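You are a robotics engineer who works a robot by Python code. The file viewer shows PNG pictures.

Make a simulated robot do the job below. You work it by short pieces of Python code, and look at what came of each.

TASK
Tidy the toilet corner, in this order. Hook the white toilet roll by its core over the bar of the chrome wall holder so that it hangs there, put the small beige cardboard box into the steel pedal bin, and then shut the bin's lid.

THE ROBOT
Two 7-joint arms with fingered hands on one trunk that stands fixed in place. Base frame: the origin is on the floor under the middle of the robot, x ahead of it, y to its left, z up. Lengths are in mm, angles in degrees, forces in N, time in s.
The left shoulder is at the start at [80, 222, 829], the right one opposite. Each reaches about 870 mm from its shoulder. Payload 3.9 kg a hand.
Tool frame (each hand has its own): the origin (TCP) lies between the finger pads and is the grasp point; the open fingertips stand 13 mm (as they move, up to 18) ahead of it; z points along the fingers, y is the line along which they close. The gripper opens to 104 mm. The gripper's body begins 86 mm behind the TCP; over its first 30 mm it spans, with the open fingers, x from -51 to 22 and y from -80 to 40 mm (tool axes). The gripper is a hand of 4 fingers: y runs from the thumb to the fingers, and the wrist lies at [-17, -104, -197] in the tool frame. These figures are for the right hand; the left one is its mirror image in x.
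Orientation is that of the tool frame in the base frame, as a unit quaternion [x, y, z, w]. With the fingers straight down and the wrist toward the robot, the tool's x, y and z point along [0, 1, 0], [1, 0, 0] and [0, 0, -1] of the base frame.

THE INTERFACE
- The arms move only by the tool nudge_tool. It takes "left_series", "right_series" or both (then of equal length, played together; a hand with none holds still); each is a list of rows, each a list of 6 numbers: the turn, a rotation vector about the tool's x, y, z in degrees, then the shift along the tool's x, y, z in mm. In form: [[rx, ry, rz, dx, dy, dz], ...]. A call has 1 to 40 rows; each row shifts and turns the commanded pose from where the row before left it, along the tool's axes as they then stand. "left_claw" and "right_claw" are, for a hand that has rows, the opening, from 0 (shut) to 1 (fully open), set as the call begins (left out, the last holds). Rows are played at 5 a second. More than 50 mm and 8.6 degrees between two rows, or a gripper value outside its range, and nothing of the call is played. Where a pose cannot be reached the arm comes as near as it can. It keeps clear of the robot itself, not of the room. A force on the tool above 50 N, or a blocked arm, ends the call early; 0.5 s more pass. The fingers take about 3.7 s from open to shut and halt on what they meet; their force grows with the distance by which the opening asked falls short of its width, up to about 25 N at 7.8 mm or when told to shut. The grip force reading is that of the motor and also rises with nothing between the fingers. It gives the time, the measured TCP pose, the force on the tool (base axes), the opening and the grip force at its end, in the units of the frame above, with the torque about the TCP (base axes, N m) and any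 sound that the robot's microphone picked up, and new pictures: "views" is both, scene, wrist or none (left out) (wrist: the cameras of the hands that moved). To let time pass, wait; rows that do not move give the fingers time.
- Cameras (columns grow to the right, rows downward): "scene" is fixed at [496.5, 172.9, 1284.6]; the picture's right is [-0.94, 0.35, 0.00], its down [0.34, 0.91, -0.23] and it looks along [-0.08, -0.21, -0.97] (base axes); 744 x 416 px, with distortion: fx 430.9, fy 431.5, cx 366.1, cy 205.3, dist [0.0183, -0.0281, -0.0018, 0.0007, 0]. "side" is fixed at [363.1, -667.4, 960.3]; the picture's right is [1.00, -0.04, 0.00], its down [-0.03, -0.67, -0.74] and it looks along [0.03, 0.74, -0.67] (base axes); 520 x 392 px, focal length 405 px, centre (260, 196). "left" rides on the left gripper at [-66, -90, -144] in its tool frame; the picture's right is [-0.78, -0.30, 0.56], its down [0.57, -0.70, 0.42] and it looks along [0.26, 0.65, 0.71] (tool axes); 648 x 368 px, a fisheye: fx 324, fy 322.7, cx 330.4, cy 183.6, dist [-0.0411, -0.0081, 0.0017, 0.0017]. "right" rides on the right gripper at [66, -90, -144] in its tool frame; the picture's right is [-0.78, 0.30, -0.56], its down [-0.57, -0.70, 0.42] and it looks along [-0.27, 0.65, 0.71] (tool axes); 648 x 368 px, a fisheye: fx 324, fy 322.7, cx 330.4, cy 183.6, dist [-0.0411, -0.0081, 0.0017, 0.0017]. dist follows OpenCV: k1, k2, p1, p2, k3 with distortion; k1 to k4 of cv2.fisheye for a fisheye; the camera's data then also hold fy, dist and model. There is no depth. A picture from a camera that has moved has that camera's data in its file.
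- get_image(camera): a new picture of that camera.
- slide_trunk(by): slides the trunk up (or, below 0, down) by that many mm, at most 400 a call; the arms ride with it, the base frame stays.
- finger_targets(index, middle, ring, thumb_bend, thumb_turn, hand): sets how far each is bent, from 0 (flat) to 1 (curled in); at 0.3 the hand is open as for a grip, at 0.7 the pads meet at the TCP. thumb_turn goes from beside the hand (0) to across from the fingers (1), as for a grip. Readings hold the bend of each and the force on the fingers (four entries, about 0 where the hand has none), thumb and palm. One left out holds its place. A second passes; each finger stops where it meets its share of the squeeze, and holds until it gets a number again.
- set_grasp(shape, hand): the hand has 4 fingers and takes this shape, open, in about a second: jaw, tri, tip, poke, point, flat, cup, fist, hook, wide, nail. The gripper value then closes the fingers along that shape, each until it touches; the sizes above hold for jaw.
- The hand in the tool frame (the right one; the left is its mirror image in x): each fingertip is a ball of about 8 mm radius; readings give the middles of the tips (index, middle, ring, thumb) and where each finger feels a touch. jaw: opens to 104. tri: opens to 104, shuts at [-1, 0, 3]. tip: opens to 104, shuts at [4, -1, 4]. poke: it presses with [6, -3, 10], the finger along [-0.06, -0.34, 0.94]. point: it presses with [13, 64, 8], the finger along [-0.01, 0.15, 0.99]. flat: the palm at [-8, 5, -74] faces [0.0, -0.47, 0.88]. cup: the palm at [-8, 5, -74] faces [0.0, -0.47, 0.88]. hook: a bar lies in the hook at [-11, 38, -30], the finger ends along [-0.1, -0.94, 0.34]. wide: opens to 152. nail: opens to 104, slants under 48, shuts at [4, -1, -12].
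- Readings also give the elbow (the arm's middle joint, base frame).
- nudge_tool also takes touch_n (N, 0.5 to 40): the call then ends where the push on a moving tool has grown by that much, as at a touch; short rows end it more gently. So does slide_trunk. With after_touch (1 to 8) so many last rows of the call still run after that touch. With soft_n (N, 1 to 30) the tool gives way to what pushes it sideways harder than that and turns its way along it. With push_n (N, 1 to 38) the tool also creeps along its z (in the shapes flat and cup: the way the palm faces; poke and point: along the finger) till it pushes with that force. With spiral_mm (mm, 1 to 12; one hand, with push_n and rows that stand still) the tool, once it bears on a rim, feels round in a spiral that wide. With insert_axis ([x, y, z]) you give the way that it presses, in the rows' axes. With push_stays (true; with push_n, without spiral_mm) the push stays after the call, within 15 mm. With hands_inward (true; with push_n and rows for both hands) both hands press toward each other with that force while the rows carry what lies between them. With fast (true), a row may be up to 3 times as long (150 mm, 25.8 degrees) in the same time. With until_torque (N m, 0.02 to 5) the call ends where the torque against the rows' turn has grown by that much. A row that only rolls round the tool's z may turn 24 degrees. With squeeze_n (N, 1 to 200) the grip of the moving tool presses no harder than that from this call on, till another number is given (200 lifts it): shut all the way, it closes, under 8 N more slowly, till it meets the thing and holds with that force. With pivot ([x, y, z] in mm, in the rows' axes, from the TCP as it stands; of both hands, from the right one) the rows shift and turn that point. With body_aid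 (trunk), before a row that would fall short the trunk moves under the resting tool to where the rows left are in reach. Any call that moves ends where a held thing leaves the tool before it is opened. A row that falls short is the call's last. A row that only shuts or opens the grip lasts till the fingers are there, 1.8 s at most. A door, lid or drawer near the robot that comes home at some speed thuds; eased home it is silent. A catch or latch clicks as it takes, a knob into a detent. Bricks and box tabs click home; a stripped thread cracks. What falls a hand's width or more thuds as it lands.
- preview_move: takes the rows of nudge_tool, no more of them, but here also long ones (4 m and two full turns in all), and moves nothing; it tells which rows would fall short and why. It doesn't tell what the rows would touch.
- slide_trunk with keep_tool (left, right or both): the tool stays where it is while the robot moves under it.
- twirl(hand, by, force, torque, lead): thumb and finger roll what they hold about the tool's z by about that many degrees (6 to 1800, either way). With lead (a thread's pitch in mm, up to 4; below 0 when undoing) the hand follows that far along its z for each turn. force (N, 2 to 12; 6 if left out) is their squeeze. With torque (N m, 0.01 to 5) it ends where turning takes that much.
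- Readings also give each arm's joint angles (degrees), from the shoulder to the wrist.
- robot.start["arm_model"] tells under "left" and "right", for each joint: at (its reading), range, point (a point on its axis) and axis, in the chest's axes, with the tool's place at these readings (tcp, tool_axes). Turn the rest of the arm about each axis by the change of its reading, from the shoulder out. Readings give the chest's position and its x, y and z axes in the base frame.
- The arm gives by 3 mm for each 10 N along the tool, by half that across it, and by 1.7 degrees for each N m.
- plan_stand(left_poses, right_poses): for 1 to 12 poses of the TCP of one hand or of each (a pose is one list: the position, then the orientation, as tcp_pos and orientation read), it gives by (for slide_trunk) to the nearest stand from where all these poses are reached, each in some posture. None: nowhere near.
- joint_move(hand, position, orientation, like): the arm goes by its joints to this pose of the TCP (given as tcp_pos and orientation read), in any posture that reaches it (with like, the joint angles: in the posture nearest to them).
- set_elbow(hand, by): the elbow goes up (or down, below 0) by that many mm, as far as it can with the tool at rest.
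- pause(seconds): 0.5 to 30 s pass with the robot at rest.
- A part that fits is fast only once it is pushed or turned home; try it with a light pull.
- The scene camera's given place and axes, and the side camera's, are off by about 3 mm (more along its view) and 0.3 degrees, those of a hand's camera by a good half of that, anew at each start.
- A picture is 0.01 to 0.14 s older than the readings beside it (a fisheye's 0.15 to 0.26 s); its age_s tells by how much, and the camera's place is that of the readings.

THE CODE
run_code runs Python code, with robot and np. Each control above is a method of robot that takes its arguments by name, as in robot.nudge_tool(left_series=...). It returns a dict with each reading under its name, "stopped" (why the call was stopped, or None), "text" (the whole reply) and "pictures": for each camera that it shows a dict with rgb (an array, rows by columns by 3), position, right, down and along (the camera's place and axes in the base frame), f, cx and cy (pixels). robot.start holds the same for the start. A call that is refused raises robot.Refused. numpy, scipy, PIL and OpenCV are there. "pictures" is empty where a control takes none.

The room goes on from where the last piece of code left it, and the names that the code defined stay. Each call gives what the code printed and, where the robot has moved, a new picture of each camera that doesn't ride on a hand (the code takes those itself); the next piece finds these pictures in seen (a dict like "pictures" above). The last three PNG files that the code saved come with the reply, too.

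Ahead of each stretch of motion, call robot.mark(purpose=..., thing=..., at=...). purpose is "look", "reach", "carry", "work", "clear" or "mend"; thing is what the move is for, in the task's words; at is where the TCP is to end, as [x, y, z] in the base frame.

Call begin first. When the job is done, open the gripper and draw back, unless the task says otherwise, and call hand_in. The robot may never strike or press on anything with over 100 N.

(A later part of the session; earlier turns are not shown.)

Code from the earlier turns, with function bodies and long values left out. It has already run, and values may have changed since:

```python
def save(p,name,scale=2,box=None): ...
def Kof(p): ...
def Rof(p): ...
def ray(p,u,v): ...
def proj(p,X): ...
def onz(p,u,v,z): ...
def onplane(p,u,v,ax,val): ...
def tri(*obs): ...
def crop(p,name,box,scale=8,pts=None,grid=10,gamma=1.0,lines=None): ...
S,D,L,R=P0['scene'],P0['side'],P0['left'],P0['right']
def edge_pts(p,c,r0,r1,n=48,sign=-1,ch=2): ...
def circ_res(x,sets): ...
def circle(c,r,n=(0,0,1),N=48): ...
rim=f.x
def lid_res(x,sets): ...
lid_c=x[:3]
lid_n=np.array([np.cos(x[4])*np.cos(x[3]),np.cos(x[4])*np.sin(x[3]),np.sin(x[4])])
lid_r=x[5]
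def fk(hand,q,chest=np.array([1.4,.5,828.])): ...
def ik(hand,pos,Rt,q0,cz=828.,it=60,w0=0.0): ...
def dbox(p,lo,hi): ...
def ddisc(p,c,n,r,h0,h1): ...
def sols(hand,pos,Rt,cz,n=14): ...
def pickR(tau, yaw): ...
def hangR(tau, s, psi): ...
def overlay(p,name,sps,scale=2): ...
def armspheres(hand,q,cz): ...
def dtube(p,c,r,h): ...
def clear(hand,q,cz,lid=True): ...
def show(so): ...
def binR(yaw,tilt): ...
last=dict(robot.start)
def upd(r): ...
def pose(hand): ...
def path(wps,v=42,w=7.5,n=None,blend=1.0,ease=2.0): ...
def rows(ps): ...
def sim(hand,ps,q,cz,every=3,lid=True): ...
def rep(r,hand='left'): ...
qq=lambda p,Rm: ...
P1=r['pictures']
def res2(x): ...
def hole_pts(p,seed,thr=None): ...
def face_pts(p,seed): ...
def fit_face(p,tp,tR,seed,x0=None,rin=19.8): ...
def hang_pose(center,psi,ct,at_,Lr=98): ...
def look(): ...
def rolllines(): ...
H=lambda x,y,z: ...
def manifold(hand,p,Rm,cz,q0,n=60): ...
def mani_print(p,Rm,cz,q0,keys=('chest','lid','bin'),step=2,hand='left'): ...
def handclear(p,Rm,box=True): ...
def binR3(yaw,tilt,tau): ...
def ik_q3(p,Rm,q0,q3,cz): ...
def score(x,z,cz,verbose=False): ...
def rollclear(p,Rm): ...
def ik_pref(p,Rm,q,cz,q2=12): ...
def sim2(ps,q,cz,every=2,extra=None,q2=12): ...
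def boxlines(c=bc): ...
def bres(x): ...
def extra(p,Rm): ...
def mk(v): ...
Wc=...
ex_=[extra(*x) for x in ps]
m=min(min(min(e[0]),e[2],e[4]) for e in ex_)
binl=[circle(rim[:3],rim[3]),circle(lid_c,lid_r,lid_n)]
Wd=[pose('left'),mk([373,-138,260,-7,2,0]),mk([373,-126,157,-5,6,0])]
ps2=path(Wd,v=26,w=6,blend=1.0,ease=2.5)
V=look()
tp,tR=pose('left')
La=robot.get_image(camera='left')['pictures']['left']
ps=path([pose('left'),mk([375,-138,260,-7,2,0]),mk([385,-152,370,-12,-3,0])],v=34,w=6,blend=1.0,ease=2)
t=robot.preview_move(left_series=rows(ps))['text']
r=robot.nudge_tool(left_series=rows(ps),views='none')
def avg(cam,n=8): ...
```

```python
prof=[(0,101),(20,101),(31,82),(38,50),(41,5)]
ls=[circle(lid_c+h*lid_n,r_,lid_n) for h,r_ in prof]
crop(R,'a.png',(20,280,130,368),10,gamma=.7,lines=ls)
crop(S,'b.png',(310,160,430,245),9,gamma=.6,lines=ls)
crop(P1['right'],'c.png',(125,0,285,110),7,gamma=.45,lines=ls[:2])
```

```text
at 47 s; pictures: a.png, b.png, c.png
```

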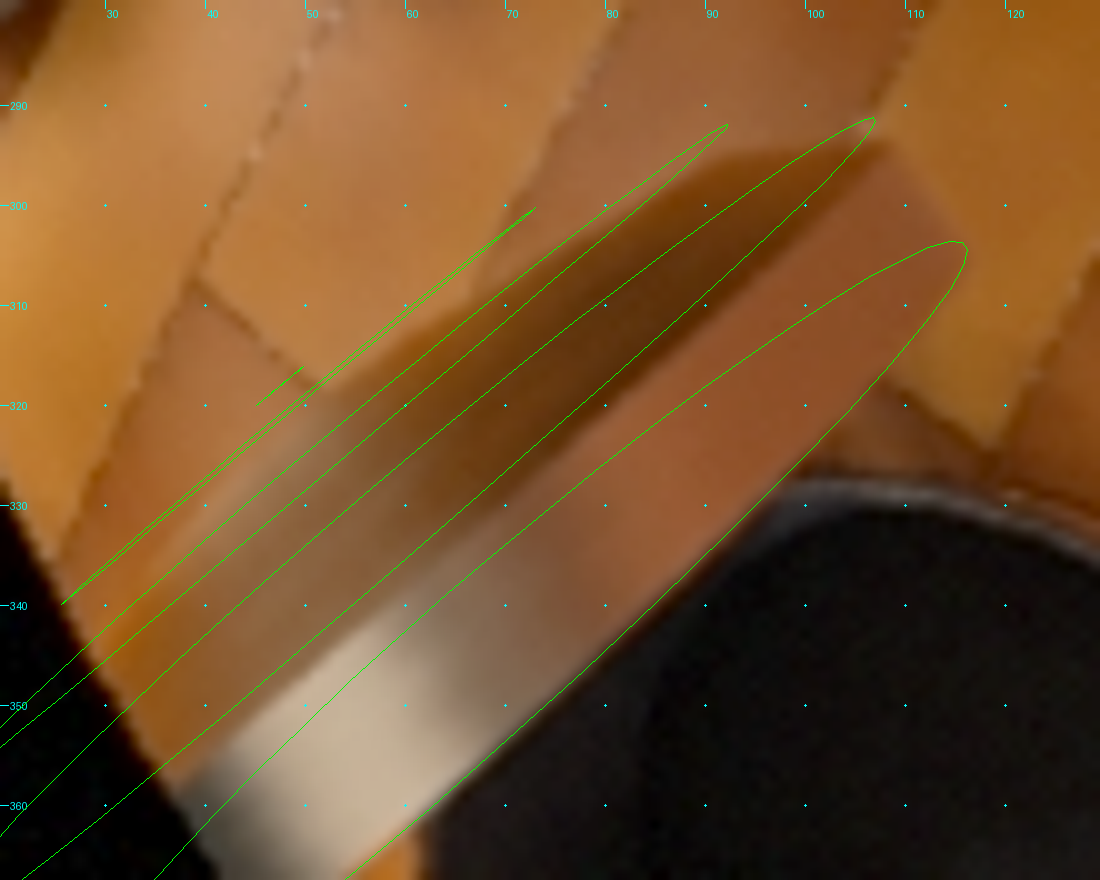

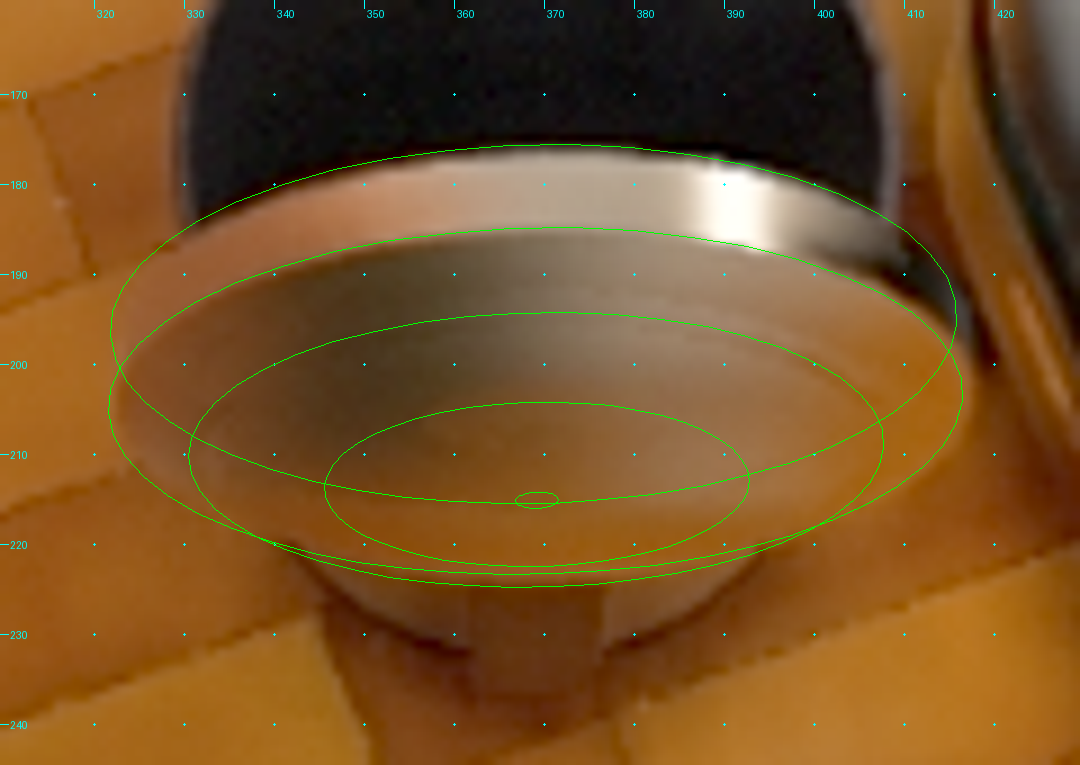

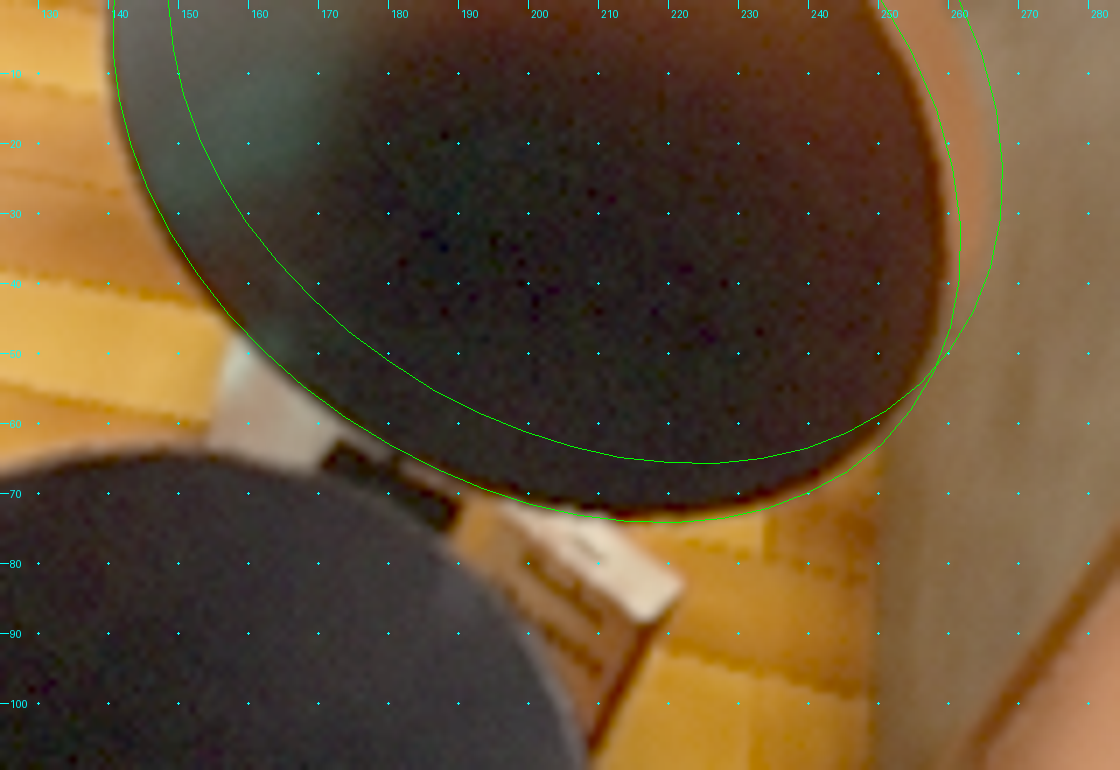

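```python
uh=np.array([np.cos(np.radians(70.3)),np.sin(np.radians(70.3)),0]);zh=np.array([0,0,1.]);binc=np.array([379,-120,0.])
hinge=binc+109.4*uh+276.5*zh
def lidframe(th):
    t=np.radians(th);e=-np.cos(t)*uh+np.sin(t)*zh;n=np.sin(t)*uh+np.cos(t)*zh;return e,n
def lidcen(th):
    e,n=lidframe(th);return hinge+109.4*e-3.5*n
def lidpose(th,dl,inn=13,h=14.5):
    e,n=lidframe(th);p=lidcen(th)+(99.5-inn)*e+h*n
    e2,n2=lidframe(th+dl);z=-e2;y=n2
    return p,np.c_[np.cross(y,z),y,z]
print(lidcen(79.4),lid_c)
boxT=np.zeros((1,3))
WL=[pose('left'),mk([480,-155,495,-28,-18,0]),mk([515,-55,545,-32,-22,0]),mk([500,50,470,-32,-16,0]),mk([485,115,370,-32,-8,0])]
psL=path(WL,v=40,w=6,blend=1.0,ease=2.5)
qL=sim2(psL,last['left_joint angles'],676,1,extra,q2=8)
print(robot.preview_move(left_series=rows(psL))['text'])
g=lidpose(79.4,0);e0,n0=lidframe(79.4)
WR=[pose('right'),(g[0]+55*e0-85*n0,g[1]),(g[0]+55*e0,g[1]),(g[0]+32*e0,g[1])]
psR=path(WR,v=34,w=6,blend=.6,ease=2.5)
q=sim('right',psR,last['right_joint angles'],676,2)
for p,Rm in psR[6:]: print(p.round(),(ddisc(p+np.array([[10,40,4],[-11,40,4],[-33,40,0],[0,-40,3],[10,59,4]])@Rm.T,lid_c,lid_n,100,0,22)-8).round())
arc=[lidpose(th,16*(79.4-th)/73) for th in np.linspace(79.4,6,16)]
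sim('right',arc,q,676,3,lid=False)
print(robot.preview_move(right_series=rows(psR+arc))['text'])
a=armspheres('left',qL,676);b=armspheres('right',q,676);print((np.linalg.norm(a[:,None,:3]-b[None,:,:3],axis=2)-a[:,None,3]-b[None,:,3]).min())
```

```text
[407.935 -39.188 383.389] [409.824 -39.814 383.446]
0 [ 386. -150.  370.] [  41.   10.  -78.  114.    2. -100.   80.]  [('lid', 48), ('chest', 56), ('bin', 164)] ((90, 48), 'roll', 268, 'wall', 198)
1 [ 391. -150.  376.] [  42.   11.  -77.  114.    2. -100.   80.]  [('lid', 48), ('chest', 59), ('bin', 169)] ((96, 46), 'roll', 264, 'wall', 194)
2 [ 405. -151.  395.] [ 43.  12. -75. 116.   3. -98.  77.]  [('lid', 42), ('chest', 67), ('bin', 184)] ((116, 39), 'roll', 252, 'wall', 180)
3 [ 427. -152.  424.] [ 46.  14. -73. 117.   4. -95.  73.]  [('lid', 43), ('chest', 80), ('wall', 194)] ((148, 45), 'roll', 236, 'wall', 158)
4 [ 450. -152.  454.] [ 48.  17. -69. 118.   6. -90.  69.]  [('lid', 57), ('chest', 89), ('wall', 175)] ((172, 58), 'roll', 222, 'wall', 136)
5 [ 470. -145.  482.] [ 50.  20. -66. 120.   8. -86.  65.]  [('lid', 72), ('chest', 98), ('wall', 158)] ((189, 47), 'roll', 200, 'wall', 116)
6 [ 487. -126.  505.] [ 50.  24. -62. 123.  10. -83.  62.]  [('lid', 87), ('chest', 109), ('wall', 144)] ((206, 25), 'roll', 173, 'wall', 99)
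7 [499. -97. 521.] [ 48.  30. -58. 127.  13. -80.  58.]  [('lid', 98), ('chest', 121), ('wall', 133)] ((219, 20), 'roll', 142, 'wall', 87)
8 [507. -65. 529.] [ 46.  36. -54. 130.  17. -76.  55.]  [('lid', 105), ('toilet', 122), ('wall', 125)] ((227, 24), 'roll', 114, 'wall', 79)
9 [509. -33. 523.] [ 42.  41. -51. 133.  20. -73.  52.]  [('toilet', 94), ('lid', 106), ('holder', 109)] ((225, 40), 'roll', 90, 'wall', 77)
10 [507.  -2. 506.] [ 37.  47. -48. 136.  22. -70.  50.]  [('toilet', 67), ('holder', 89), ('lid', 102)] ((215, 63), 'roll', 62, 'wall', 79)
11 [503.  28. 483.] [ 32.  52. -47. 137.  23. -66.  48.]  [('toilet', 45), ('holder', 79), ('lid', 103)] ((205, 73), 'roll', 36, 'wall', 83)
12 [498.  55. 456.] [ 27.  56. -45. 138.  24. -62.  46.]  [('toilet', 30), ('holder', 84), ('lid', 108)] ((194, 78), 'roll', 27, 'wall', 87)
13 [493.  78. 426.] [ 23.  60. -45. 137.  25. -58.  44.]  [('toilet', 20), ('holder', 101), ('lid', 106)] ((186, 91), 'roll', 46, 'wall', 90)
14 [489.  98. 396.] [ 19.  62. -45. 136.  25. -55.  43.]  [('toilet', 15), ('lid', 107), ('holder', 124)] ((177, 102), 'roll', 73, 'wall', 94)
15 [486. 111. 376.] [ 17.  63. -45. 135.  26. -53.  42.]  [('toilet', 14), ('lid', 109), ('wall', 131)] ((169, 109), 'roll', 92, 'wall', 96)
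16 [485. 115. 370.] [ 17.  63. -46. 134.  26. -52.  41.]  [('toilet', 13), ('lid', 110), ('wall', 131)] ((168, 111), 'roll', 97, 'wall', 97)
every row is in reach
left fingertips at the last pose, as now bent (base frame): [[522.0, 78.0, 373.0], [534.0, 97.0, 373.0], [545.0, 117.0, 377.0], [443.0, 141.0, 360.0]]
0 [ 490. -369.  360.] [  0.  72.  -5. 108.  98. -64. -47.]  [ 102. -497.  585.] [('wall', 113), ('chest', 199)]
2 [ 480. -348.  373.] [ -2.  73.  -3. 113.  98. -63. -45.]  [  94. -499.  591.] [('wall', 124), ('chest', 201)]
4 [ 456. -297.  404.] [ -7.  75.   3. 123.  99. -62. -39.]  [  80. -503.  601.] [('wall', 149), ('lid', 197)]
6 [ 431. -245.  437.] [-10.  76.   7. 133. 100. -60. -32.]  [  73. -505.  608.] [('lid', 156), ('wall', 175)]
8 [ 406. -193.  469.] [ -9.  77.   9. 142.  99. -59. -24.]  [  75. -506.  612.] [('lid', 125), ('wall', 201)]
10 [ 384. -141.  501.] [-64. 111.  70. 142. 125. -32. -31.] ERR [  99. -490.  783.] [('lid', 126), ('chest', 170)]
11 [ 383. -113.  512.] [-64. 115.  72. 142. 124. -30. -26.] ERR [ 119. -482.  792.] [('lid', 118), ('chest', 159)]
12 [392. -83. 518.] [-64. 121.  70. 142. 118. -26. -16.] ERR [ 145. -471.  800.] [('lid', 98), ('chest', 150)]
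14 [405. -49. 507.] [-63. 130.  66. 141. 104. -19.  -2.]  [ 180. -449.  812.] [('lid', 75), ('chest', 146)]
15 [405. -46. 503.] [-63. 131.  65. 141. 102. -18.  -0.]  [ 184. -446.  813.] [('lid', 70), ('chest', 146)]
[ 431. -245.  437.] [126. 130. 138. 206. 107.]
[ 419. -219.  453.] [103. 106. 112. 183.  84.]
[ 406. -193.  469.] [ 80.  83.  89. 161.  61.]
[ 394. -167.  486.] [ 59.  62.  67. 139.  41.]
[ 384. -141.  501.] [ 43.  44.  50. 117.  29.]
[ 383. -113.  512.] [31. 31. 38. 92. 29.]
[392. -83. 518.] [30. 29. 36. 64. 33.]
[401. -58. 517.] [31. 31. 37. 40. 44.]
[405. -49. 507.] [29. 28. 33. 26. 46.]
[405. -46. 503.] [28. 28. 31. 22. 46.]
0 [407. -41. 471.] [-64. 135.  57. 140.  86. -11.  11.]  [ 203. -435.  812.] [('chest', 148), ('wall', 201)]
1 [402. -56. 468.] [-64. 131.  55. 142.  93.  -8.   0.] ERR [ 185. -450.  806.] [('chest', 145), ('wall', 207)]
3 [391. -86. 458.] [-64. 124.  56. 138. 158. -10. -66.]  [ 156. -468.  797.] [('chest', 146), ('wall', 223)]
4 [ 386. -101.  451.] [-64. 118.  54. 139. 162. -12. -74.] ERR [ 132. -480.  788.] [('chest', 143), ('wall', 235)]
5 [ 381. -114.  443.] [-64. 112.  52. 141. 162. -14. -78.] ERR [ 103. -492.  776.] [('chest', 143), ('bin', 238)]
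6 [ 376. -128.  434.] [-13.  95.  -5. 139. 157. -23. -85.]  [  81. -512.  695.] [('chest', 168), ('bin', 203)]
9 [ 364. -161.  399.] [ -26.   78.   -1.  128.  160.  -40. -102.]  [  26. -504.  617.] [('bin', 155), ('chest', 203)]
12 [ 355. -186.  356.] [ -25.   63.   -5.  113.  160.  -57. -113.]  [   2. -476.  550.] [('bin', 108), ('base', 165)]
15 [ 351. -199.  308.] [ -19.   50.  -10.   94.  161.  -75. -120.]  [  11. -439.  491.] [('bin', 62), ('base', 129)]
right hand would fall short: row 17, 18, 19, 20, 21, 22, 23, 24, 25, 26, 27, 28, 29, 30, 31 (row 17: the arm would meet the other arm; short by 16.0 mm and 4.0 degrees; another posture of the arm reaches the last pose; with body_aid the robot looks for a place from which the rows are in reach)
right fingertips at the last pose, as now bent (base frame): [[347.0, -173.0, 361.0], [369.0, -180.0, 362.0], [391.0, -191.0, 364.0], [343.0, -221.0, 252.0]]
150.66161954109643
at 47 s; pictures: scene, side
```

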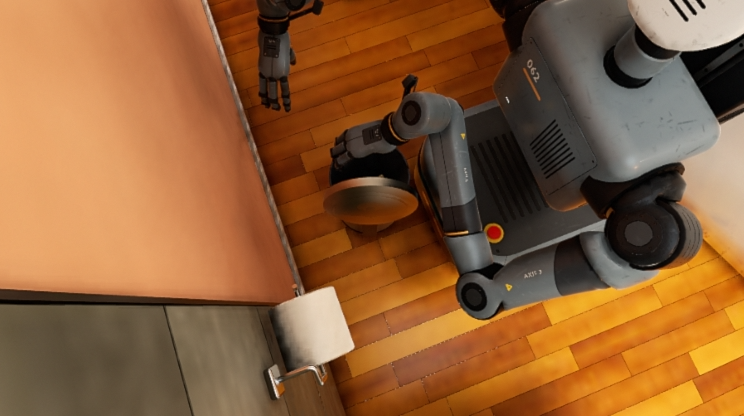

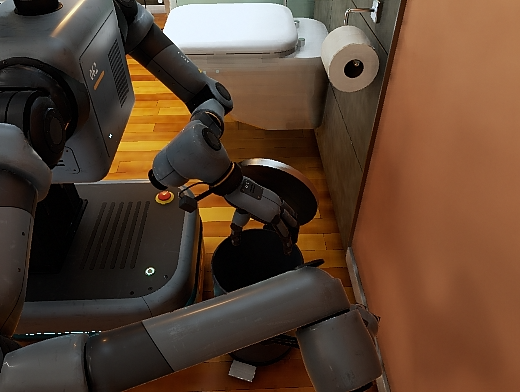

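```python
for dz in (110,150):
    print('==',dz);up=np.array([0,0,dz])
    WL=[(pose('left')[0]+up,pose('left')[1]),mk([440,-70,545,-22,-10,0]),mk([450,40,520,-28,-10,0]),mk([445,130,440,-32,-8,0])]
    psL=path(WL,v=40,w=6,blend=1.0,ease=2.5)
    qL=sim2(psL,last['left_joint angles'],676+dz,1,extra,q2=8)
    WR=[(pose('right')[0]+up,pose('right')[1]),(g[0]+62*e0-85*n0+[25,0,0],g[1]),(g[0]+55*e0,g[1]),(g[0]+32*e0,g[1])]
    psR=path(WR,v=34,w=6,blend=.6,ease=2.5)
    q=sim('right',psR,last['right_joint angles'],676+dz,2)
    sim('right',arc,q,676+dz,2,lid=False)
```

```text
== 110
0 [ 386. -150.  480.] [  41.   10.  -78.  114.    2. -100.   80.]  [('chest', 56), ('lid', 82), ('wall', 227)] ((198, 47), 'roll', 239, 'wall', 198)
1 [ 389. -145.  484.] [  41.   12.  -77.  115.    2. -100.   80.]  [('chest', 58), ('lid', 81), ('wall', 224)] ((203, 43), 'roll', 232, 'wall', 195)
2 [ 400. -130.  496.] [ 41.  15. -76. 119.   3. -98.  77.]  [('chest', 65), ('lid', 81), ('wall', 216)] ((217, 37), 'roll', 214, 'wall', 185)
3 [ 415. -105.  515.] [ 41.  21. -73. 124.   4. -95.  73.]  [('chest', 77), ('lid', 88), ('toilet', 200)] ((232, 41), 'roll', 185, 'wall', 169)
4 [429. -78. 529.] [ 40.  28. -70. 129.   6. -91.  69.]  [('chest', 89), ('lid', 97), ('toilet', 173)] ((240, 30), 'roll', 156, 'wall', 154)
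5 [439. -47. 534.] [ 38.  36. -67. 133.   7. -86.  66.]  [('chest', 99), ('lid', 100), ('toilet', 145)] ((242, 28), 'roll', 125, 'wall', 145)
6 [444. -13. 530.] [ 35.  44. -64. 137.   9. -79.  63.]  [('chest', 102), ('lid', 103), ('toilet', 121)] ((239, 41), 'roll', 94, 'wall', 139)
7 [447.  21. 520.] [ 30.  52. -61. 139.  11. -72.  60.]  [('chest', 105), ('toilet', 108), ('lid', 109)] ((236, 60), 'roll', 66, 'wall', 136)
8 [448.  53. 504.] [ 26.  59. -58. 140.  12. -64.  57.]  [('toilet', 108), ('holder', 111), ('chest', 112)] ((232, 72), 'roll', 46, 'wall', 135)
9 [447.  82. 482.] [ 21.  65. -57. 139.  13. -56.  56.]  [('holder', 111), ('toilet', 115), ('chest', 123)] ((227, 90), 'roll', 44, 'wall', 135)
10 [446. 108. 459.] [ 17.  69. -56. 138.  13. -48.  54.]  [('holder', 118), ('toilet', 125), ('chest', 137)] ((216, 109), 'roll', 57, 'wall', 136)
11 [445. 125. 445.] [ 15.  72. -55. 136.  13. -44.  53.]  [('holder', 124), ('toilet', 127), ('chest', 148)] ((212, 121), 'roll', 65, 'wall', 137)
12 [445. 130. 440.] [ 14.  72. -55. 136.  13. -42.  53.]  [('holder', 127), ('toilet', 128), ('chest', 152)] ((211, 125), 'roll', 68, 'wall', 137)
0 [ 490. -369.  470.] [  0.  72.  -5. 108.  98. -64. -47.]  [ 102. -497.  695.] [('wall', 113), ('chest', 199)]
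2 [ 481. -346.  474.] [ -2.  72.  -4. 112.  98. -63. -45.]  [  95. -498.  696.] [('wall', 123), ('chest', 200)]
4 [ 460. -289.  485.] [ -5.  72.  -3. 122.  96. -60. -40.]  [  85. -498.  696.] [('wall', 145), ('chest', 200)]
6 [ 438. -231.  497.] [ -6.  72.  -5. 131.  92. -56. -34.]  [  82. -497.  692.] [('wall', 168), ('lid', 169)]
8 [ 416. -173.  508.] [ -4.  71. -10. 138.  86. -54. -27.]  [  87. -494.  684.] [('lid', 132), ('wall', 191)]
10 [ 402. -113.  518.] [ -4.  37. -10. 142.  65. -79. -26.]  [  82. -393.  551.] [('lid', 105), ('chest', 137)]
12 [404. -58. 517.] [  2.  31. -21. 141.  54. -80. -20.]  [ 107. -363.  534.] [('lid', 86), ('chest', 120)]
14 [405. -46. 503.] [  1.  30. -24. 139.  51. -78. -20.]  [ 106. -358.  531.] [('lid', 70), ('chest', 117)]
0 [407. -41. 471.] [ -0.  30. -27. 136.  49. -74. -23.]  [  96. -354.  528.] [('chest', 115), ('wall', 201)]
2 [396. -72. 464.] [-10.  32. -18. 138.  60. -67. -35.]  [  46. -369.  536.] [('chest', 123), ('wall', 216)]
4 [ 386. -101.  451.] [-18.  33. -10. 136.  75. -62. -49.]  [   4. -374.  546.] [('chest', 126), ('wall', 230)]
6 [ 376. -128.  434.] [-24.  31.  -3. 131.  90. -62. -65.]  [ -23. -368.  551.] [('chest', 122), ('bin', 203)]
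8 [ 368. -151.  411.] [-26.  28.   2. 122. 103. -67. -80.]  [ -34. -355.  548.] [('chest', 114), ('bin', 171)]
10 [ 361. -171.  385.] [-25.  25.   6. 111. 113. -74. -92.]  [ -31. -342.  540.] [('chest', 107), ('bin', 140)]
12 [ 355. -186.  356.] [ -21.   22.    8.   97.  120.  -82. -102.]  [ -14. -332.  530.] [('chest', 101), ('bin', 108)]
14 [ 352. -196.  324.] [ -15.   20.    9.   80.  125.  -92. -111.]  [  18. -324.  519.] [('bin', 76), ('chest', 98)]
15 [ 351. -199.  308.] [ -11.   19.   10.   69.  126.  -97. -115.]  [  41. -321.  514.] [('bin', 62), ('chest', 97)]
== 150
0 [ 386. -150.  520.] [  41.   10.  -78.  114.    2. -100.   80.]  [('chest', 56), ('lid', 114), ('wall', 227)] ((238, 63), 'roll', 236, 'wall', 198)
1 [ 390. -144.  522.] [ 41.  12. -77. 115.   2. -99.  80.]  [('chest', 59), ('lid', 112), ('wall', 224)] ((240, 61), 'roll', 229, 'wall', 194)
2 [ 403. -125.  527.] [ 41.  17. -76. 119.   2. -96.  77.]  [('chest', 69), ('lid', 107), ('wall', 213)] ((247, 58), 'roll', 207, 'wall', 182)
3 [421. -94. 535.] [ 40.  25. -74. 124.   2. -90.  73.]  [('chest', 83), ('lid', 106), ('wall', 197)] ((249, 44), 'roll', 174, 'wall', 163)
4 [435. -60. 537.] [ 38.  34. -72. 129.   3. -83.  70.]  [('chest', 97), ('lid', 103), ('toilet', 171)] ((245, 33), 'roll', 138, 'wall', 149)
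5 [443. -24. 533.] [ 35.  43. -70. 132.   4. -76.  67.]  [('lid', 103), ('chest', 104), ('holder', 149)] ((241, 35), 'roll', 104, 'wall', 141)
6 [447.  13. 523.] [ 32.  51. -68. 135.   5. -68.  65.]  [('lid', 107), ('chest', 109), ('holder', 126)] ((237, 58), 'roll', 72, 'wall', 137)
7 [448.  47. 507.] [ 28.  59. -66. 135.   6. -59.  63.]  [('holder', 112), ('lid', 114), ('chest', 119)] ((233, 69), 'roll', 49, 'wall', 135)
8 [448.  78. 485.] [ 24.  65. -65. 134.   6. -51.  62.]  [('holder', 110), ('lid', 124), ('chest', 135)] ((228, 88), 'roll', 43, 'wall', 135)
9 [446. 107. 461.] [ 21.  69. -65. 132.   5. -43.  61.]  [('holder', 118), ('lid', 137), ('chest', 154)] ((217, 108), 'roll', 56, 'wall', 136)
10 [445. 124. 445.] [ 19.  71. -65. 130.   4. -39.  61.]  [('holder', 124), ('lid', 148), ('toilet', 156)] ((212, 121), 'roll', 65, 'wall', 137)
11 [445. 130. 440.] [ 18.  71. -65. 129.   4. -37.  60.]  [('holder', 127), ('lid', 152), ('toilet', 156)] ((211, 125), 'roll', 68, 'wall', 137)
0 [ 490. -369.  510.] [  0.  72.  -5. 108.  98. -64. -47.]  [ 102. -497.  735.] [('wall', 113), ('chest', 199)]
2 [ 481. -346.  510.] [ -2.  72.  -4. 112.  97. -63. -45.]  [  95. -497.  734.] [('wall', 123), ('chest', 199)]
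4 [ 460. -289.  512.] [ -5.  71.  -5. 121.  95. -59. -41.]  [  85. -496.  730.] [('wall', 145), ('chest', 199)]
6 [ 438. -230.  514.] [ -6.  70.  -8. 129.  90. -55. -35.]  [  81. -494.  722.] [('wall', 169), ('lid', 178)]
8 [ 416. -172.  515.] [ -4.  68. -14. 136.  82. -52. -29.]  [  84. -488.  709.] [('lid', 136), ('wall', 192)]
10 [ 402. -112.  518.] [  1.  63. -24. 140.  71. -52. -21.]  [ 101. -475.  685.] [('lid', 105), ('chest', 168)]
12 [404. -58. 517.] [  8.  55. -34. 139.  59. -54. -12.]  [ 132. -449.  653.] [('lid', 86), ('chest', 145)]
14 [405. -46. 503.] [  9.  53. -38. 137.  55. -54. -12.]  [ 136. -439.  642.] [('lid', 70), ('chest', 141)]
0 [407. -41. 471.] [  8.  50. -41. 133.  53. -51. -14.]  [ 133. -430.  632.] [('chest', 143), ('wall', 201)]
2 [396. -72. 464.] [ -0.  58. -35. 134.  65. -39. -27.]  [  94. -458.  657.] [('chest', 155), ('wall', 216)]
4 [ 386. -101.  451.] [ -7.  64. -30. 132.  90. -30. -50.]  [  69. -476.  685.] [('chest', 183), ('wall', 230)]
6 [ 376. -128.  434.] [-15.  59. -20. 124. 115. -36. -78.]  [  35. -466.  671.] [('chest', 180), ('bin', 203)]
8 [ 368. -151.  411.] [-20.  50. -13. 113. 126. -49. -95.]  [   8. -439.  642.] [('chest', 165), ('bin', 171)]
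10 [ 361. -171.  385.] [ -20.   43.  -10.  101.  133.  -61. -107.]  [   4. -414.  617.] [('bin', 140), ('chest', 149)]
12 [ 355. -186.  356.] [ -16.   37.   -8.   85.  137.  -74. -116.]  [  20. -390.  594.] [('bin', 108), ('chest', 135)]
14 [ 352. -196.  324.] [  -8.   30.   -8.   64.  140.  -89. -124.]  [  58. -366.  574.] [('bin', 76), ('chest', 122)]
15 [ 351. -199.  308.] [  -2.   27.   -7.   50.  139.  -97. -129.]  [  91. -352.  566.] [('bin', 62), ('chest', 114)]
at 47 s; pictures: none, as the robot has not moved
```

```python
tp,tR=pose('left');print([ (clear('left',last['left_joint angles'],676+d)['lid'],handclear(tp+[0,0,d],tR)[1]) for d in range(0,141,20)])
robot.mark(purpose='clear',thing='small beige cardboard box',at=[435.,130.,440.])
r=robot.slide_trunk(by=140);upd(r);print(r['stopped'],r['left_tcp_pos'],r['right_tcp_pos'],r['chest position'])
WL=[pose('left'),mk([435,-70,548,-22,-10,0]),mk([440,40,525,-28,-10,0]),mk([435,130,440,-32,-8,0])]
psL=path(WL,v=40,w=6,blend=1.0,ease=2.5)
ex_=[extra(*x) for x in psL];m=min(min(min(e[0]),e[2],e[4]) for e in ex_);print(m)
t=robot.preview_move(left_series=rows(psL))['text'];print(t)
assert t.startswith('every row') and m>=25
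r=robot.nudge_tool(left_series=rows(psL),views='none');rep(r,'both')
cz=last['chest position'][2]
WR=[pose('right'),(g[0]+62*e0-85*n0+[25,0,0],g[1]),(g[0]+55*e0,g[1]),(g[0]+32*e0,g[1])]
psR=path(WR,v=34,w=6,blend=.6,ease=2.5)
arc=[lidpose(th,22*(79.4-th)/73) for th in np.linspace(79.4,6,16)]
print(robot.preview_move(right_series=rows(psR+arc))['text'])
```

```text
[(48, 48), (47, 44), (48, 42), (53, 45), (63, 46), (75, 46), (89, 49), (105, 58)]
None [386.7, -150.5, 508.9] [489.5, -370.3, 499.8] [-0.3, 0.1, 816.6]
36
every row is in reach
left fingertips at the last pose, as now bent (base frame): [[472.0, 94.0, 444.0], [483.0, 113.0, 444.0], [495.0, 132.0, 448.0], [393.0, 157.0, 430.0]]
t 52.0 stopped None
   left_tcp_pos [436.3, 129.8, 441.0]
   left_orientation [0.874, 0.481, 0.035, 0.062]
   left_contact_force [0.1, -0.2, -0.2]
   left_moment [0.01, -0.04, 0.0]
   left_opening 85.7
   left_gripper_force 0.0
   left_shape wide
   left_bend [0.37, 0.37, 0.38, 0.37, 0.99]
   left_finger forces [0.0, 0.0, 0.1, 0.0, 0.0, 0.1]
   left_fingertips [[-10.3, 50.4, 4.0], [10.8, 50.2, 4.2], [34.2, 50.2, 0.1], [0.0, -50.5, 3.5]]
   left_joint angles [16.3, 72.6, -62.7, 131.8, 4.1, -38.1, 59.5]
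   left_elbow [140.3, 487.5, 717.0]
   right_tcp_pos [489.5, -370.3, 500.3]
   right_orientation [0.26, 0.966, 0.0, 0.0]
   right_contact_force [0.8, 0.6, 0.1]
   right_moment [0.05, 0.01, 0.0]
   right_opening 103.8
   right_gripper_force 0.0
   right_shape jaw
   right_bend [0.3, 0.3, 0.3, 0.3, 0.98]
   right_finger forces [0.1, 0.1, 0.0, 0.0, 0.0, 0.0]
   right_fingertips [[11.6, 58.2, 3.3], [-11.2, 60.2, 3.3], [-34.9, 59.7, -0.2], [0.0, -60.1, 1.3]]
   right_joint angles [0.4, 72.3, -5.2, 107.5, 97.9, -64.0, -47.4]
   right_elbow [102.5, -498.8, 726.0]
   left joints allow a turn about the tool's z of [40.0, -110.0]
   trunk travel left (down, up) [-270.0, 670.0]
   chest position [0.0, -1.0, 817.2]
every row is in reach
right fingertips at the last pose, as now bent (base frame): [[349.0, -167.0, 358.0], [372.0, -173.0, 358.0], [393.0, -185.0, 360.0], [341.0, -225.0, 254.0]]
at 52 s; pictures: scene, side
```

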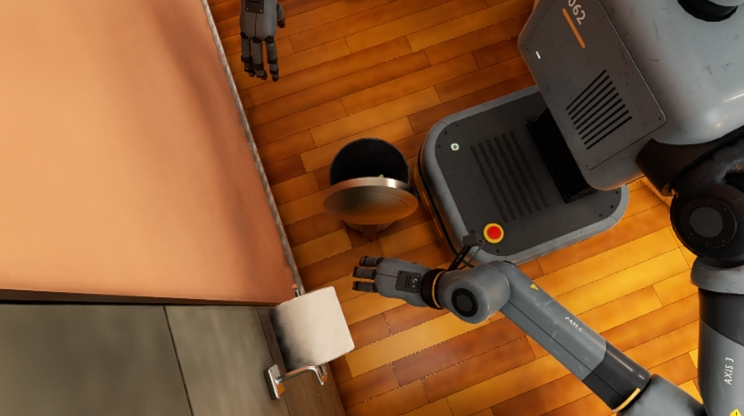

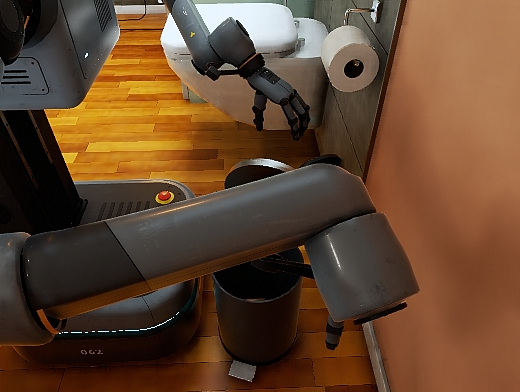

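```python
robot.mark(purpose='reach',thing="the bin's lid",at=[float(x) for x in g[0].round()])
WR=[pose('right'),(g[0]+58*e0-85*n0+[25,0,0],g[1]),(g[0]+50*e0,g[1]),(g[0]+30*e0,g[1])]
psR=path(WR,v=34,w=6,blend=.6,ease=2.5)
r=robot.nudge_tool(right_series=rows(psR),right_claw=0.5,views='none');rep(r,'right')
V=look();rp,rR=pose('right');tips=[rp+rR@np.array(f) for f in last['right_fingertips']]
def lidlines(th): 
    e,n=lidframe(th);return [circle(lidcen(th)+h*n,r_,n) for h,r_ in((0,99.5),(18,99.5))]+[circle(rim[:3],98.5)]
crop(V['right'],'a.png',(0,0,648,368),2,grid=50,gamma=.6,lines=lidlines(79.4),pts=tips)
crop(V['left'],'b.png',(400,0,648,368),3,grid=50,gamma=.6,lines=lidlines(79.4),pts=tips)
crop(V['scene'],'c.png',(300,100,450,250),6,gamma=.6,lines=lidlines(79.4),pts=tips)
```

```text
t 55.2 stopped None
   right_tcp_pos [405.4, -46.1, 500.5]
   right_orientation [0.172, 0.981, 0.089, 0.016]
   right_contact_force [0.1, 0.3, -0.4]
   right_moment [-0.03, 0.0, -0.02]
   right_opening 50.9
   right_gripper_force 0.0
   right_shape jaw
   right_bend [0.5, 0.5, 0.5, 0.51, 1.0]
   right_finger forces [0.1, 0.0, 0.0, 0.0, 0.0, 0.0]
   right_fingertips [[10.7, 33.2, 3.2], [-10.7, 34.2, 3.4], [-32.7, 34.2, 0.3], [-0.4, -34.2, 2.5]]
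   right_joint angles [9.3, 52.4, -37.1, 137.2, 55.7, -54.9, -11.2]
   right_elbow [134.9, -438.3, 633.0]
   right joints allow a turn about the tool's z of [120.0, -210.0]
   trunk travel left (down, up) [-270.0, 670.0]
   chest position [0.0, -0.9, 817.2]
at 55 s; pictures: scene, side, a.png, b.png, c.png
```

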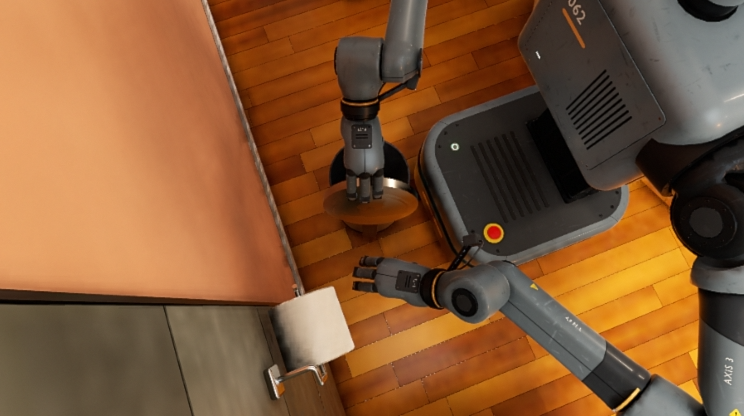

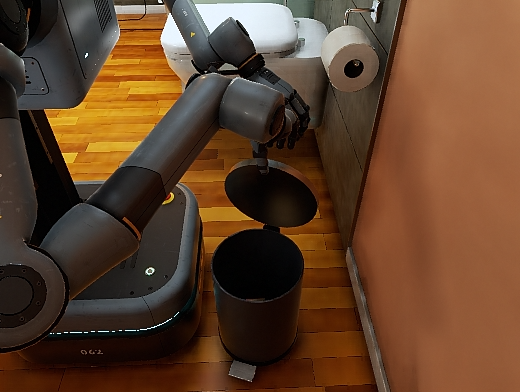

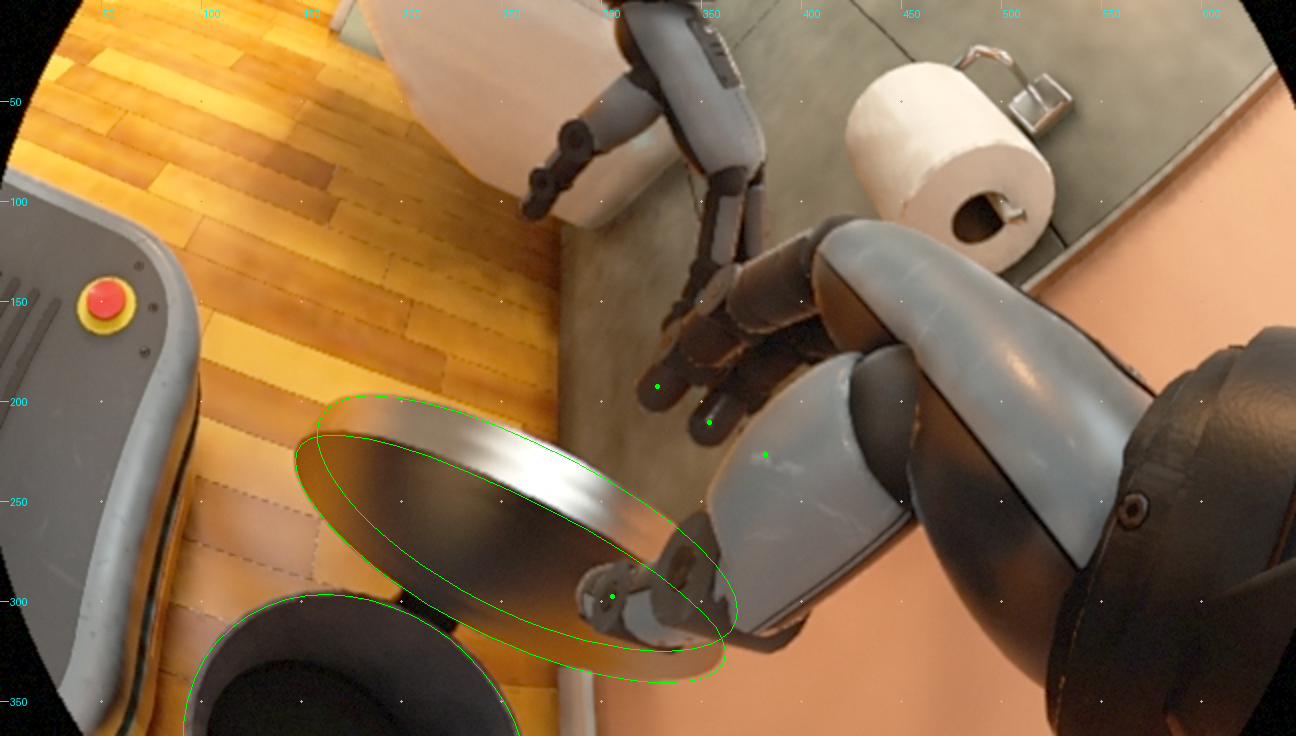

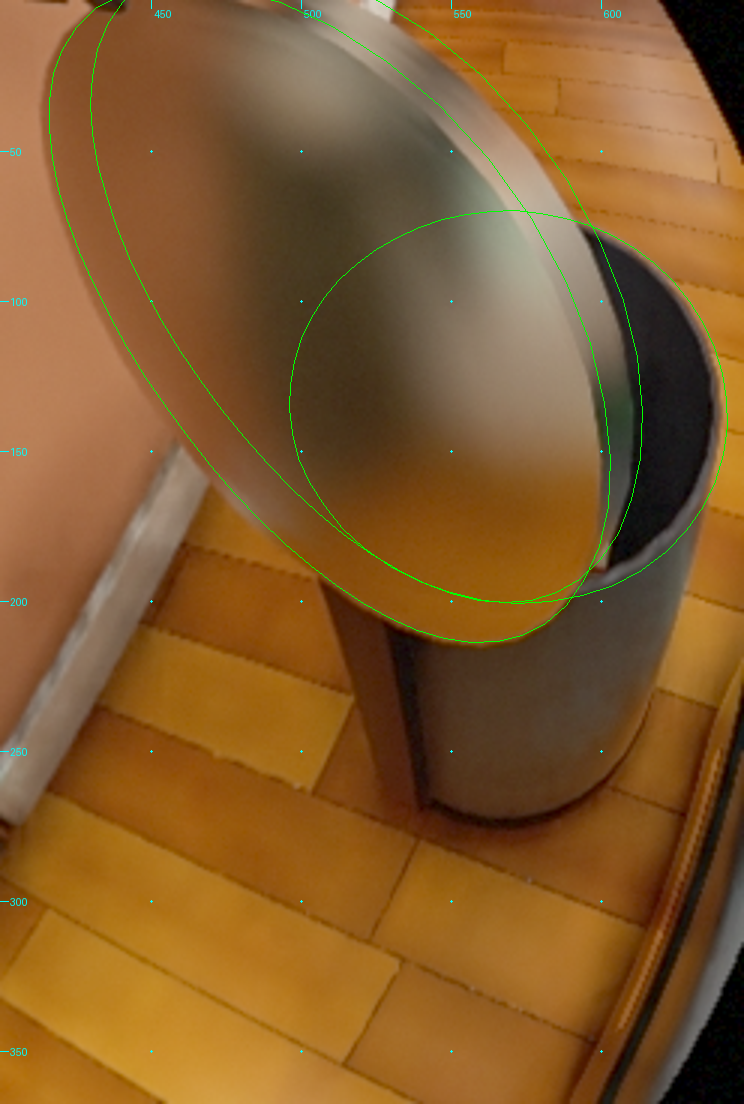

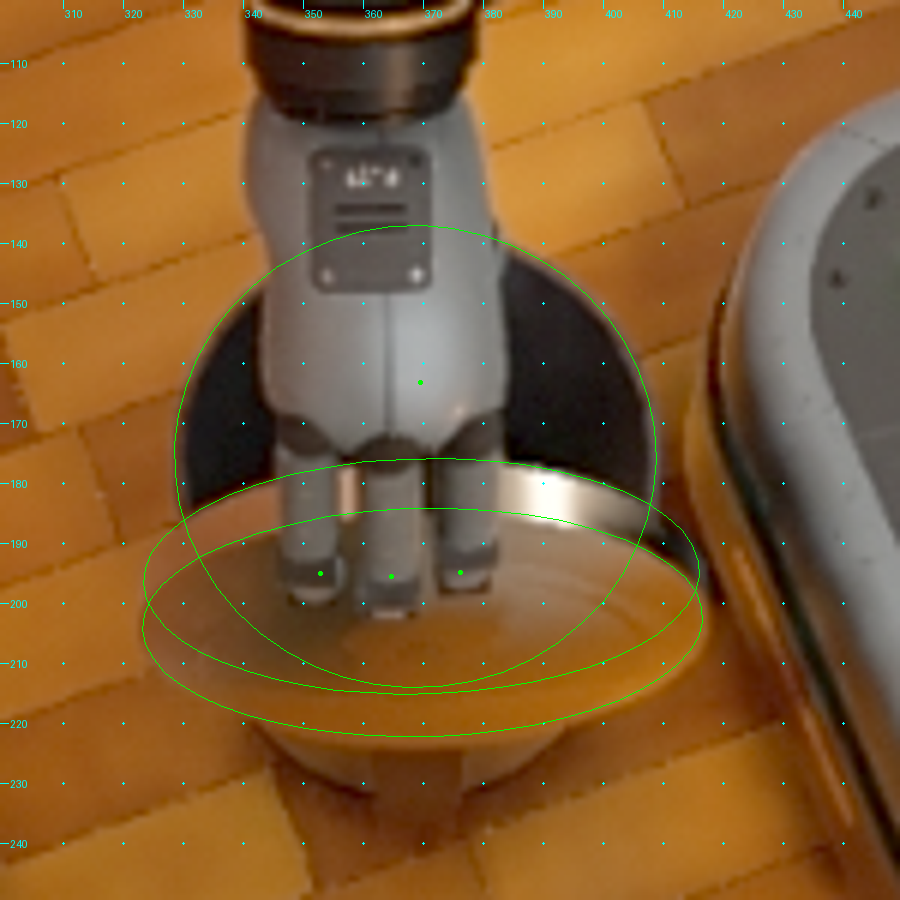

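```python
g=lidpose(79.4,0,inn=16,h=14)
r=robot.nudge_tool(right_series=rows(path([pose('right'),g],v=16)),right_claw=0.37,views='none');upd(r);print(r['stopped'],r['right_opening'],r['right_finger forces'],r['right_fingertips'])
assert max(r['right_finger forces'])<1.5
dl=lambda th:20*(79.4-th)/73
robot.mark(purpose='work',thing="the bin's lid",at=[349.,-207.,303.])
ps=path([pose('right')]+[lidpose(th,dl(th),16,14.5) for th in np.linspace(76,54,8)],v=13,w=4,blend=0,ease=2)
r=robot.nudge_tool(right_series=rows(ps),views='none');rep(r,'right')
V=look();rp,rR=pose('right');tips=[rp+rR@np.array(f) for f in last['right_fingertips']]
crop(V['right'],'a.png',(0,0,648,368),2,grid=50,gamma=.6,lines=lidlines(54),pts=tips)
crop(V['left'],'b.png',(400,0,648,368),3,grid=50,gamma=.6,lines=lidlines(54),pts=tips)
crop(V['side'],'c.png',(190,145,340,392),4,gamma=.6,lines=lidlines(54)+[circle(binc,99)],pts=tips)
```

```text
None 39.7 [0.0, 0.0, 0.0, 0.0, 0.1, 0.0] [[9.0, 27.1, 4.2], [-11.3, 27.1, 4.3], [-32.8, 26.7, 0.9], [0.4, -28.1, 2.4]]
t 58.7 stopped None
   right_tcp_pos [380.1, -116.2, 440.0]
   right_orientation [0.169, 0.953, 0.246, 0.043]
   right_contact_force [0.0, -0.5, -0.7]
   right_moment [0.02, -0.02, -0.04]
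   right_opening 39.9
   right_gripper_force 0.0
   right_shape jaw
   right_bend [0.55, 0.55, 0.55, 0.54, 1.0]
   right_finger forces [0.0, 0.0, 0.0, 0.0, 0.2, 0.0]
   right_fingertips [[9.0, 27.1, 4.2], [-11.3, 27.1, 4.3], [-32.8, 26.7, 0.9], [0.4, -28.1, 2.4]]
   right_joint angles [-12.3, 61.9, -23.0, 129.6, 100.9, -32.3, -62.3]
   right_elbow [47.8, -471.3, 670.5]
   right joints allow a turn about the tool's z of [10.0, -250.0]
   trunk travel left (down, up) [-270.0, 670.0]
   chest position [0.0, -0.9, 817.2]
at 59 s; pictures: scene, side, a.png, b.png, c.png
```

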